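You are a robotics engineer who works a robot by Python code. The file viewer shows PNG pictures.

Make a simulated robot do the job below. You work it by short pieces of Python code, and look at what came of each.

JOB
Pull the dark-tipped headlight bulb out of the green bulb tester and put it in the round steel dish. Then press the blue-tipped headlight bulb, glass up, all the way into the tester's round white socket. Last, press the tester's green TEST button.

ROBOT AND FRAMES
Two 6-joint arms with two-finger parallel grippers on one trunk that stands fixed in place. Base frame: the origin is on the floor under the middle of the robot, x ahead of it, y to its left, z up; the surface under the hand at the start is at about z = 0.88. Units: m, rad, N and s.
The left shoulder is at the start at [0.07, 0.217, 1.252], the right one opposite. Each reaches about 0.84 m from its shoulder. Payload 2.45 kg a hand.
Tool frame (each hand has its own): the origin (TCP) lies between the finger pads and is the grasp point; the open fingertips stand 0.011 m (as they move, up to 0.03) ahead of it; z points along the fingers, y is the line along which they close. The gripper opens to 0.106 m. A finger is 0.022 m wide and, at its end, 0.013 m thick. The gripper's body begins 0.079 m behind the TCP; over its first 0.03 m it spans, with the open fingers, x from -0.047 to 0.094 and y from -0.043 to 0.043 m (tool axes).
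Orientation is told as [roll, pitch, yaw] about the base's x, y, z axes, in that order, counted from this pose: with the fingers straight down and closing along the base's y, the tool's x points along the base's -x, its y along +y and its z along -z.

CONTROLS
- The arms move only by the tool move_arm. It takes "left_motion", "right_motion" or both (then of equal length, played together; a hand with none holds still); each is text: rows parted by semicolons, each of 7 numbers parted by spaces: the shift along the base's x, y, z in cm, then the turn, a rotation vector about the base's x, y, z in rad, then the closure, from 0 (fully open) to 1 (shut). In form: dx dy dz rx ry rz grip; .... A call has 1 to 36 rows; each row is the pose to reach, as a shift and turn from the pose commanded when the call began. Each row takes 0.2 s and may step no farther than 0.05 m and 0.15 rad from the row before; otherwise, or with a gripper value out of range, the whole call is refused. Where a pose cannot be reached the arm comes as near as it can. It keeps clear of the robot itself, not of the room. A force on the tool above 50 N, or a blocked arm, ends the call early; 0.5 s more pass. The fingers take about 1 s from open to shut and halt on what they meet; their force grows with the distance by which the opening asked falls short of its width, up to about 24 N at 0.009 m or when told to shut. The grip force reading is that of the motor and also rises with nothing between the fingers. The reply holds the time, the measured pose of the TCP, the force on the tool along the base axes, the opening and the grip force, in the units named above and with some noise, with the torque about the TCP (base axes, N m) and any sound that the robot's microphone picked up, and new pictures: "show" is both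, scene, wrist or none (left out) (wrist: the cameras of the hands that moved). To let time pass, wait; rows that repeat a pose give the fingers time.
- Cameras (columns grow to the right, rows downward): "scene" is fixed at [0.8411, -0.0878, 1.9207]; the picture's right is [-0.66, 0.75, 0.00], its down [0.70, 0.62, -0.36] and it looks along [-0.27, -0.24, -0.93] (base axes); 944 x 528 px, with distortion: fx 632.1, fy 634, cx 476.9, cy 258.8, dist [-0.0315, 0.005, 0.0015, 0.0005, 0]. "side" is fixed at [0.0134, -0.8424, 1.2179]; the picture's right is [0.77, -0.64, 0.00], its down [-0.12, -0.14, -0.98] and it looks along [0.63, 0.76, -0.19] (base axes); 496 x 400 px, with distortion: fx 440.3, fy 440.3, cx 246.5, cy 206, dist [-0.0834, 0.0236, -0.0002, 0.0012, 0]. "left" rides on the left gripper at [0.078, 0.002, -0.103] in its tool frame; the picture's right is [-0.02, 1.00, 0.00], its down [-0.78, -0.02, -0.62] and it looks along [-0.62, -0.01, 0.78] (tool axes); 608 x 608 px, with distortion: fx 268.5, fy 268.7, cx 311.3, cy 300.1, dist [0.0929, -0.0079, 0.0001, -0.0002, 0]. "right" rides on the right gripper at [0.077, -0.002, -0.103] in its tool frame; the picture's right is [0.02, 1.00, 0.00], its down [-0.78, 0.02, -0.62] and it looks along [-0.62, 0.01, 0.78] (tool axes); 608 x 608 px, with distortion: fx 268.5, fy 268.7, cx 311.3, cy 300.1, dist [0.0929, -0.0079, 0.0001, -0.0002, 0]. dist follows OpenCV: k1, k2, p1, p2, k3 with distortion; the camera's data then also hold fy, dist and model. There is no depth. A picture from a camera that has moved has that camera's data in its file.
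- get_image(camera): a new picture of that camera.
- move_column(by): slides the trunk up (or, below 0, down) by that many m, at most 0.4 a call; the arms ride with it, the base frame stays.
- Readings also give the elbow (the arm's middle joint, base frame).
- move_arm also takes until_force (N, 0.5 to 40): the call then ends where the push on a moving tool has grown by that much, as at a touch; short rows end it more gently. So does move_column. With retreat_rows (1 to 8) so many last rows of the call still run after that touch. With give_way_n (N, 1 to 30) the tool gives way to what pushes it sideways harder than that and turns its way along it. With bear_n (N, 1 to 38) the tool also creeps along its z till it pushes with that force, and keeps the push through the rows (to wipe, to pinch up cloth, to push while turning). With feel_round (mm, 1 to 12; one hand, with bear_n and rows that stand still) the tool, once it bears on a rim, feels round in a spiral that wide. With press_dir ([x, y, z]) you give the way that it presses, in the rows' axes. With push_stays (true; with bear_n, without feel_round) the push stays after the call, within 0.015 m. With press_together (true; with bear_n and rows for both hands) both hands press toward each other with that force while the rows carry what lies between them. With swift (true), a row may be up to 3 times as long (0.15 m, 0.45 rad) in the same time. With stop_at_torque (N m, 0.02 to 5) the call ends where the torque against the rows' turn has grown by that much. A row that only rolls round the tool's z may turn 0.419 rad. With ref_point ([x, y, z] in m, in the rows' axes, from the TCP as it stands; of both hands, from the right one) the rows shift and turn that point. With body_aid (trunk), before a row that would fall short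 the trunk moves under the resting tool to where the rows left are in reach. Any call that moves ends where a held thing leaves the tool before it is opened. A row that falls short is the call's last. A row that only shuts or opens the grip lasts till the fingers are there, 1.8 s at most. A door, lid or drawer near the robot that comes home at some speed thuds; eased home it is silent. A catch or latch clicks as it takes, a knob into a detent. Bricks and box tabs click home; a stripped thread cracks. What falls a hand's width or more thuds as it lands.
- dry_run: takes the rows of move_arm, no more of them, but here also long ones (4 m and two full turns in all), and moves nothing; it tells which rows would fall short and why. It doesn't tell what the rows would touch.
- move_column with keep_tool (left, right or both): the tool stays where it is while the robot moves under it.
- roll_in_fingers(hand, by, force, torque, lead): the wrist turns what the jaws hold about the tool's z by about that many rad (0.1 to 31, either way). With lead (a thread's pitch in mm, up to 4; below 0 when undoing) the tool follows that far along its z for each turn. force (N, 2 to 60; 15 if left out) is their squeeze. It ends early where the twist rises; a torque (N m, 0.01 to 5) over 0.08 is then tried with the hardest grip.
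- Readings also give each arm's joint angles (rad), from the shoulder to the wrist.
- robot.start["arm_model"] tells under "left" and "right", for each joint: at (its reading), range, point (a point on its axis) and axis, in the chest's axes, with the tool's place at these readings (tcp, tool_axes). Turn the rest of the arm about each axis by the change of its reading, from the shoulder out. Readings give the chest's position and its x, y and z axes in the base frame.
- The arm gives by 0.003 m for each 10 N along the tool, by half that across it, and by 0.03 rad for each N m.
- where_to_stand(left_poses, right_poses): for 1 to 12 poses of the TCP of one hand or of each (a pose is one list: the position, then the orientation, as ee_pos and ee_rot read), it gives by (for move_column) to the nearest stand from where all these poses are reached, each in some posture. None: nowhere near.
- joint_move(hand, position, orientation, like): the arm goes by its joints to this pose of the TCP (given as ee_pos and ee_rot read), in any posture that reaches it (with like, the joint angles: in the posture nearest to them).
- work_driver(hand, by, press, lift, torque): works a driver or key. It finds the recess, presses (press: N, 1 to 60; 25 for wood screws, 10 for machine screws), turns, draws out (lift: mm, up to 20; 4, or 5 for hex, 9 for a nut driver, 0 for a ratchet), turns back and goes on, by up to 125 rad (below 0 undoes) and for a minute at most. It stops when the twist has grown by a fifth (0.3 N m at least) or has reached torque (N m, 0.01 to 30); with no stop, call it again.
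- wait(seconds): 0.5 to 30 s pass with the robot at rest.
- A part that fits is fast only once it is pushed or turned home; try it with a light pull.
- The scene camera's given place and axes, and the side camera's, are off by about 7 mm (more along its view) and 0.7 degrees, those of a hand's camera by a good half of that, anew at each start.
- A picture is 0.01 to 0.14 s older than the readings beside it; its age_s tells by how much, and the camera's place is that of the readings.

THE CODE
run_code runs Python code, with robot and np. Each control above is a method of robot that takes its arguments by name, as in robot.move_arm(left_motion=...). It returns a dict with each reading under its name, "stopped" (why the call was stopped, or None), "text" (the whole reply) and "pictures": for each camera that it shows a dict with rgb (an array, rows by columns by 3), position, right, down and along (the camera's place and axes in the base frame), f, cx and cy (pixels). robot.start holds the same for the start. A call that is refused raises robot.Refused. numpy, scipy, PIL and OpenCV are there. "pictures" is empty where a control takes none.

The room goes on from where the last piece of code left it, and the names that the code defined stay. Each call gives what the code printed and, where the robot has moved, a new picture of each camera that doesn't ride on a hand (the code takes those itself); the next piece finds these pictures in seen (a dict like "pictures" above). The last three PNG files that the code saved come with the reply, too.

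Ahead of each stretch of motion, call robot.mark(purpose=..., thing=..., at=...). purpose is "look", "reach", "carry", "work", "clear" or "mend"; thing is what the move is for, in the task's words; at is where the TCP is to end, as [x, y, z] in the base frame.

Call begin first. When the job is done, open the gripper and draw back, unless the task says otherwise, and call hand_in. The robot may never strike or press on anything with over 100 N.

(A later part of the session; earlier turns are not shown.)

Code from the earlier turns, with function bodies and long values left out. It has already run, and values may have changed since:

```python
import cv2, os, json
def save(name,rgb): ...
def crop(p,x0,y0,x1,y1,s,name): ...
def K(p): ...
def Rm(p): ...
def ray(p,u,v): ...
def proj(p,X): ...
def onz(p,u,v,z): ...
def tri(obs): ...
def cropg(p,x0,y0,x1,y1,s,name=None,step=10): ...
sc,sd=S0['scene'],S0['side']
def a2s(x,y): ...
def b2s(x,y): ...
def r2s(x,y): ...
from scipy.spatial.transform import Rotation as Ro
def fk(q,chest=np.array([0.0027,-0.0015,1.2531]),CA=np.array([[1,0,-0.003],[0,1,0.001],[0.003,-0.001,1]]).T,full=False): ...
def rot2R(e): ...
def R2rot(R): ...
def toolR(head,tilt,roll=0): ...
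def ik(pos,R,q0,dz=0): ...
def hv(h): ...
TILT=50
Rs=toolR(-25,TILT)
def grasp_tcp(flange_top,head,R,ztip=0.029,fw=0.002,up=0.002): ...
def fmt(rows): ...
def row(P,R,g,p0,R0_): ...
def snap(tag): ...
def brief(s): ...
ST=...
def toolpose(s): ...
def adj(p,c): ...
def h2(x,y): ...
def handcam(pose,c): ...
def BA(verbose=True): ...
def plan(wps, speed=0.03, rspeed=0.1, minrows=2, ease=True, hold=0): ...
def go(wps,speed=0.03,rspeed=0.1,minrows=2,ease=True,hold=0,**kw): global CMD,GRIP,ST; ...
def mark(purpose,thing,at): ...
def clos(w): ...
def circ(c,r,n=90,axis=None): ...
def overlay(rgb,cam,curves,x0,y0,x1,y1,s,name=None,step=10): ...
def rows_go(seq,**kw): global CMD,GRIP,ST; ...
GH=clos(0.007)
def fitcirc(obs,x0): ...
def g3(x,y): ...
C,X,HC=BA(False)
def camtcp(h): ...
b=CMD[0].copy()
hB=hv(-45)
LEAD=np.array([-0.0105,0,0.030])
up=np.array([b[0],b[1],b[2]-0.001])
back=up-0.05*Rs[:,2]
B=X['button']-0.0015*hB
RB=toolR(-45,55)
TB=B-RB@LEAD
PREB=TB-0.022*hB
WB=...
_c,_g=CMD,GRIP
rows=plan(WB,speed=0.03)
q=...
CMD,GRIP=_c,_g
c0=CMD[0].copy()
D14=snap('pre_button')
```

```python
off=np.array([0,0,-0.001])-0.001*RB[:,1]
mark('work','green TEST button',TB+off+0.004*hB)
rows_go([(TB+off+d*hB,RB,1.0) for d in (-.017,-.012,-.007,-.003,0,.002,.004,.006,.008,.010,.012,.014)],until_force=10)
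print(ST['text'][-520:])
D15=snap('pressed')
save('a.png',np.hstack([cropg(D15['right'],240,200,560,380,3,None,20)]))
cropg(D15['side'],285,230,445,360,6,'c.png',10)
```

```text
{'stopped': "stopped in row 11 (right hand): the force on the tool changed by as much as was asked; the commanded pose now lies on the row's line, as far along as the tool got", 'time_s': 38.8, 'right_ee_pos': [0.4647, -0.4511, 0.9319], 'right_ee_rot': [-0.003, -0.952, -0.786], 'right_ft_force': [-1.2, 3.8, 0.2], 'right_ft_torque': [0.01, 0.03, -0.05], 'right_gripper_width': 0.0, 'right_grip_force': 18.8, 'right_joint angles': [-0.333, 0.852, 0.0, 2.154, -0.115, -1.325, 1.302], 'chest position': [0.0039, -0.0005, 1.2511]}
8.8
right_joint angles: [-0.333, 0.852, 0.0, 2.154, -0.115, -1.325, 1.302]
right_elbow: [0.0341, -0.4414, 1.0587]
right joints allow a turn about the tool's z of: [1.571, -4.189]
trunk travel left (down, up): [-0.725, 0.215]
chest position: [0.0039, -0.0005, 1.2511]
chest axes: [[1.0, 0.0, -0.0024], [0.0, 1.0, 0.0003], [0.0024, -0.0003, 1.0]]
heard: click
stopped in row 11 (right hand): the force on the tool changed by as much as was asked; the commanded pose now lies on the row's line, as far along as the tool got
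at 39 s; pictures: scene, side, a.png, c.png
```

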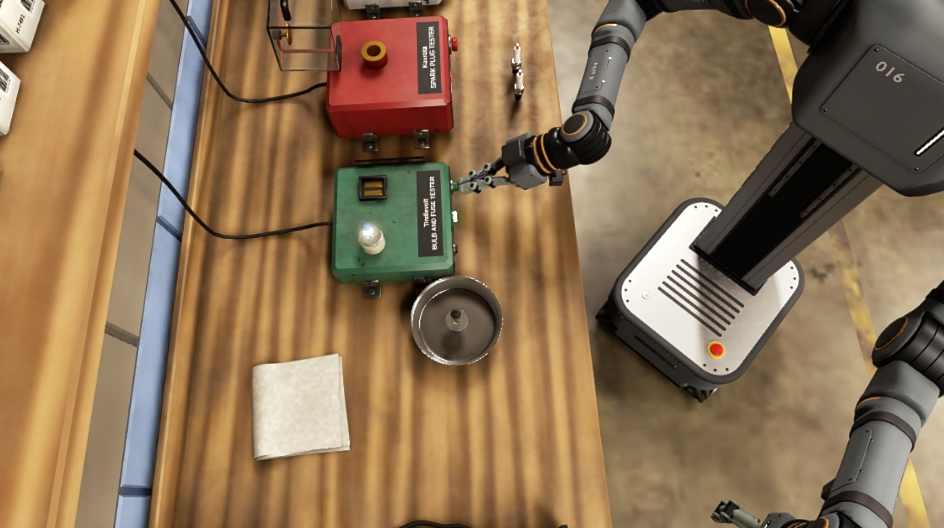

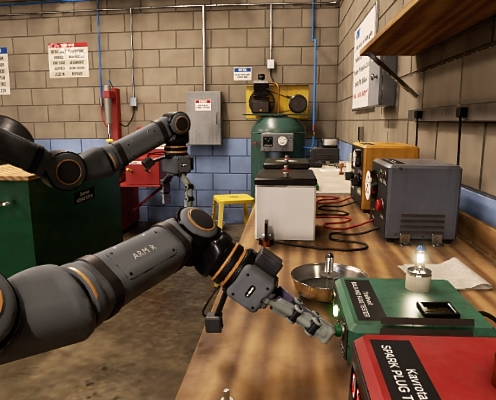

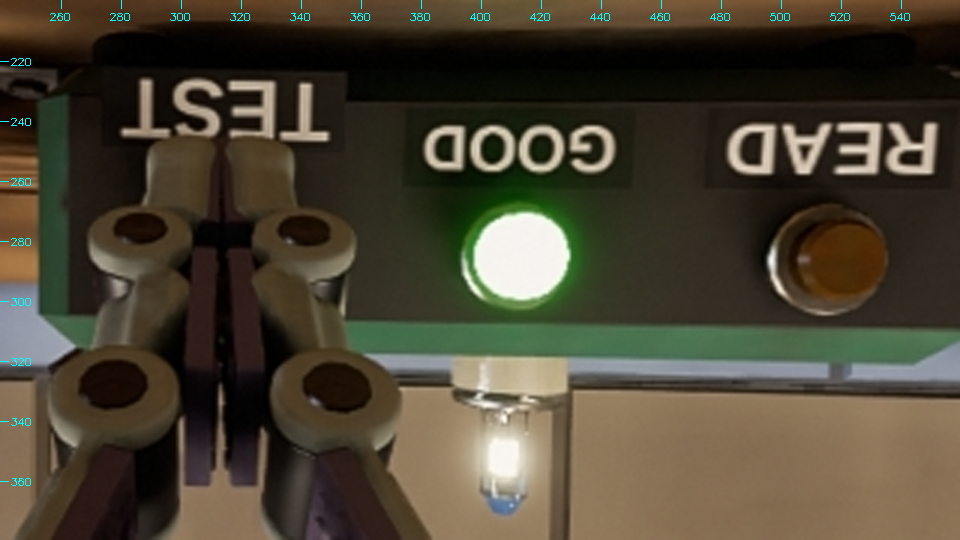

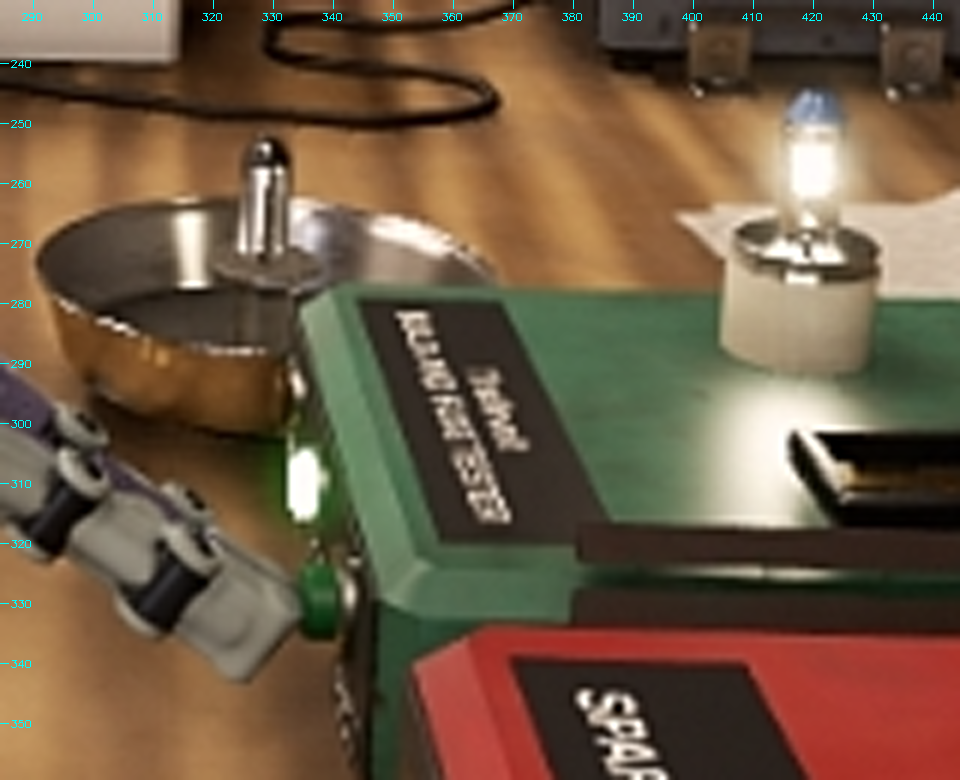

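```python
CMD[1]=RB;c0=CMD[0].copy()
END=np.array([0.445,-0.372,0.995])
WE=[(c0-0.03*hB+[0,0,.004],RB,0.9),(END,toolR(-38,52),0.0)]
q=np.array(ST['right_joint angles'])
for P,R,g in WE: q,e=ik(P,R,q);print(np.round(q,2),e)
t=robot.dry_run(right_motion=fmt(plan(WE,speed=0.02)))['text'];print(t)
if 'every row' in t:
    mark('clear','green TEST button',END)
    go(WE,speed=0.02)
    print(ST['text'][-200:])
    D16=snap('end')
    save('a.png',cv2.resize(D16['right']['rgb'],None,fx=1.5,fy=1.5,interpolation=cv2.INTER_CUBIC))
    save('b.png',np.hstack([cropg(D16['scene'],300,0,560,480,2,None,40),cropg(sc,300,0,560,480,2,None,40)]))
    cropg(D16['side'],285,230,445,360,6,'c.png',10)
```

```text
[-0.38  0.78  0.    2.23 -0.19 -1.37  1.28] 9.888269802574868e-12
[-0.26  0.71  0.    2.42 -0.08 -1.55  1.06] 6.7250931034475355e-09
every row is in reach
{'stopped': None, 'time_s': 40.9, 'right_ee_pos': [0.4428, -0.3744, 0.9951], 'right_ee_rot': [0.003, -0.904, -0.664], 'right_ft_force': [0.4, 0.1, -1.0], 'right_ft_torque': [-0.02, 0.01, 0.0], 'right_gripper_width': 0.1056, 'right_grip_force': 0.0, 'right_joint angles': [-0.286, 0.798, 0.0, 2.435, -0.038, -1.555, 1.131], 'chest position': [0.0035, -0.0011, 1.2511]}
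ut the tool's z of: [1.92, -4.014]
trunk travel left (down, up): [-0.725, 0.215]
chest position: [0.0035, -0.0011, 1.2511]
chest axes: [[1.0, 0.0, -0.0028], [0.0, 1.0, 0.0009], [0.0028, -0.0009, 1.0]]
at 41 s; pictures: scene, side, a.png, b.png, c.png
```

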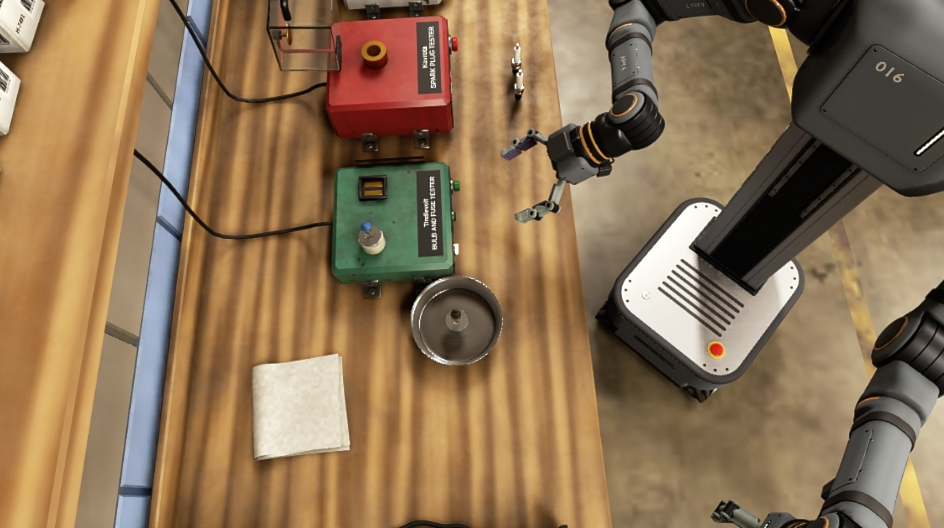

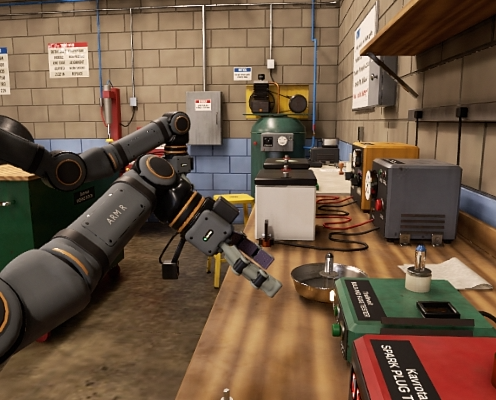

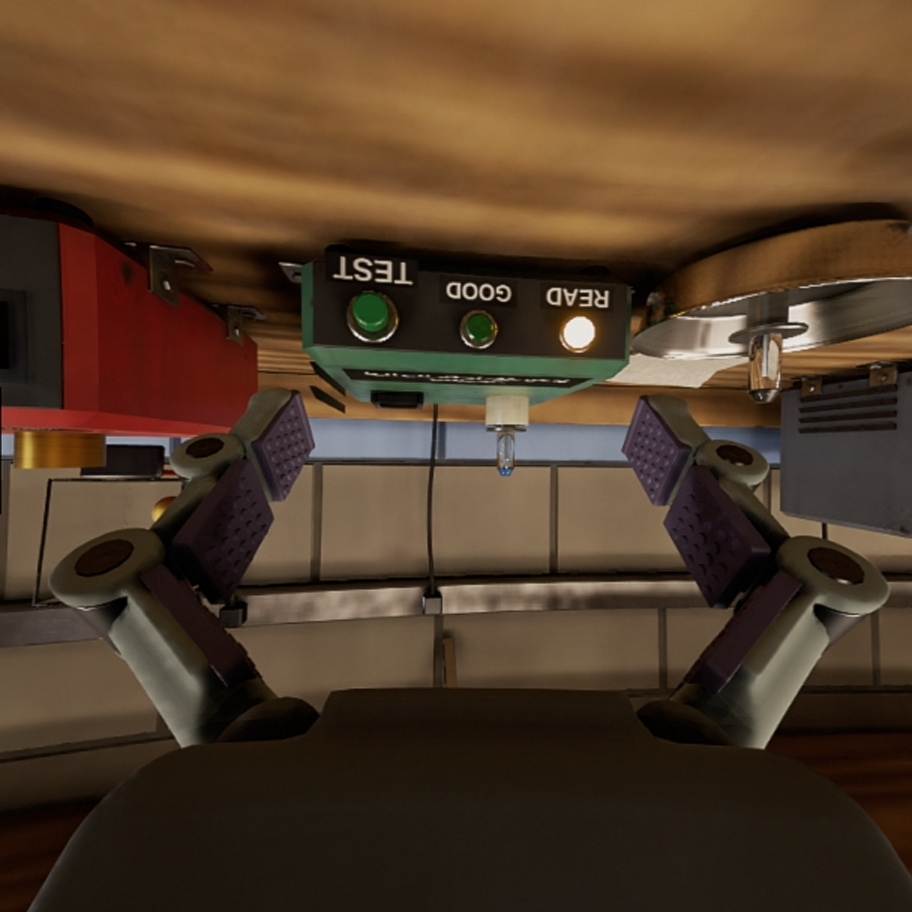

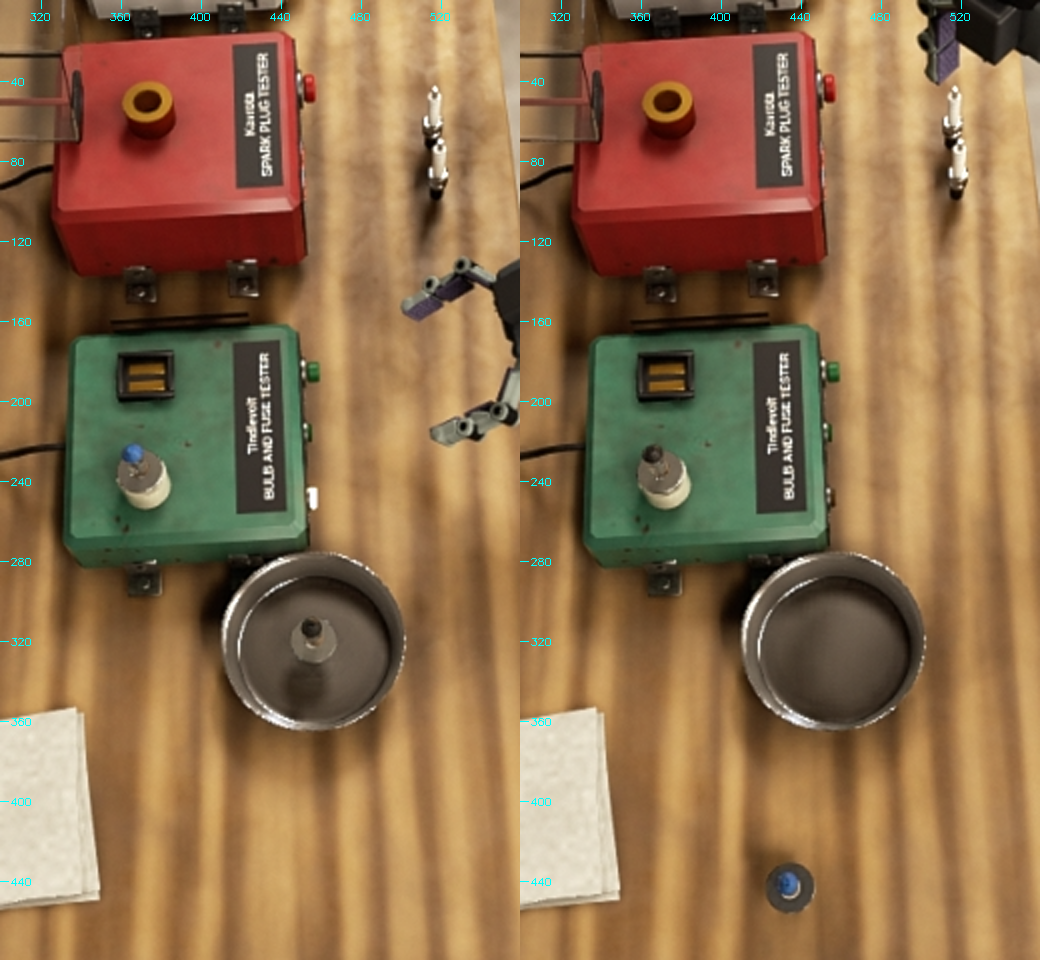

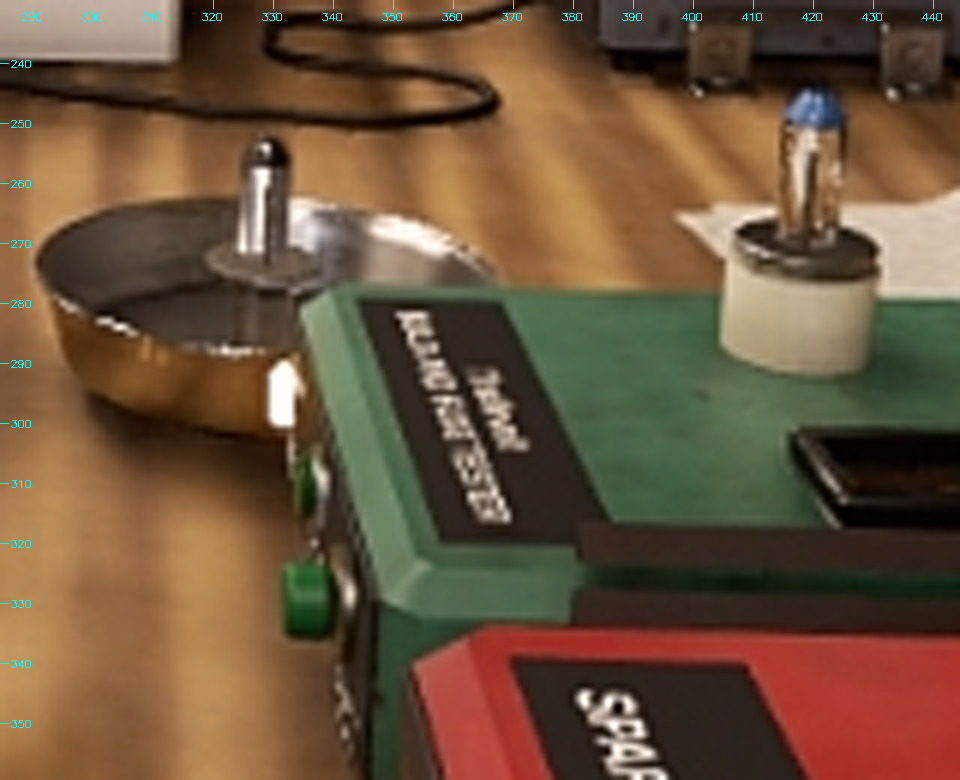

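Request:
hand_in()

```text
Handed in.
```

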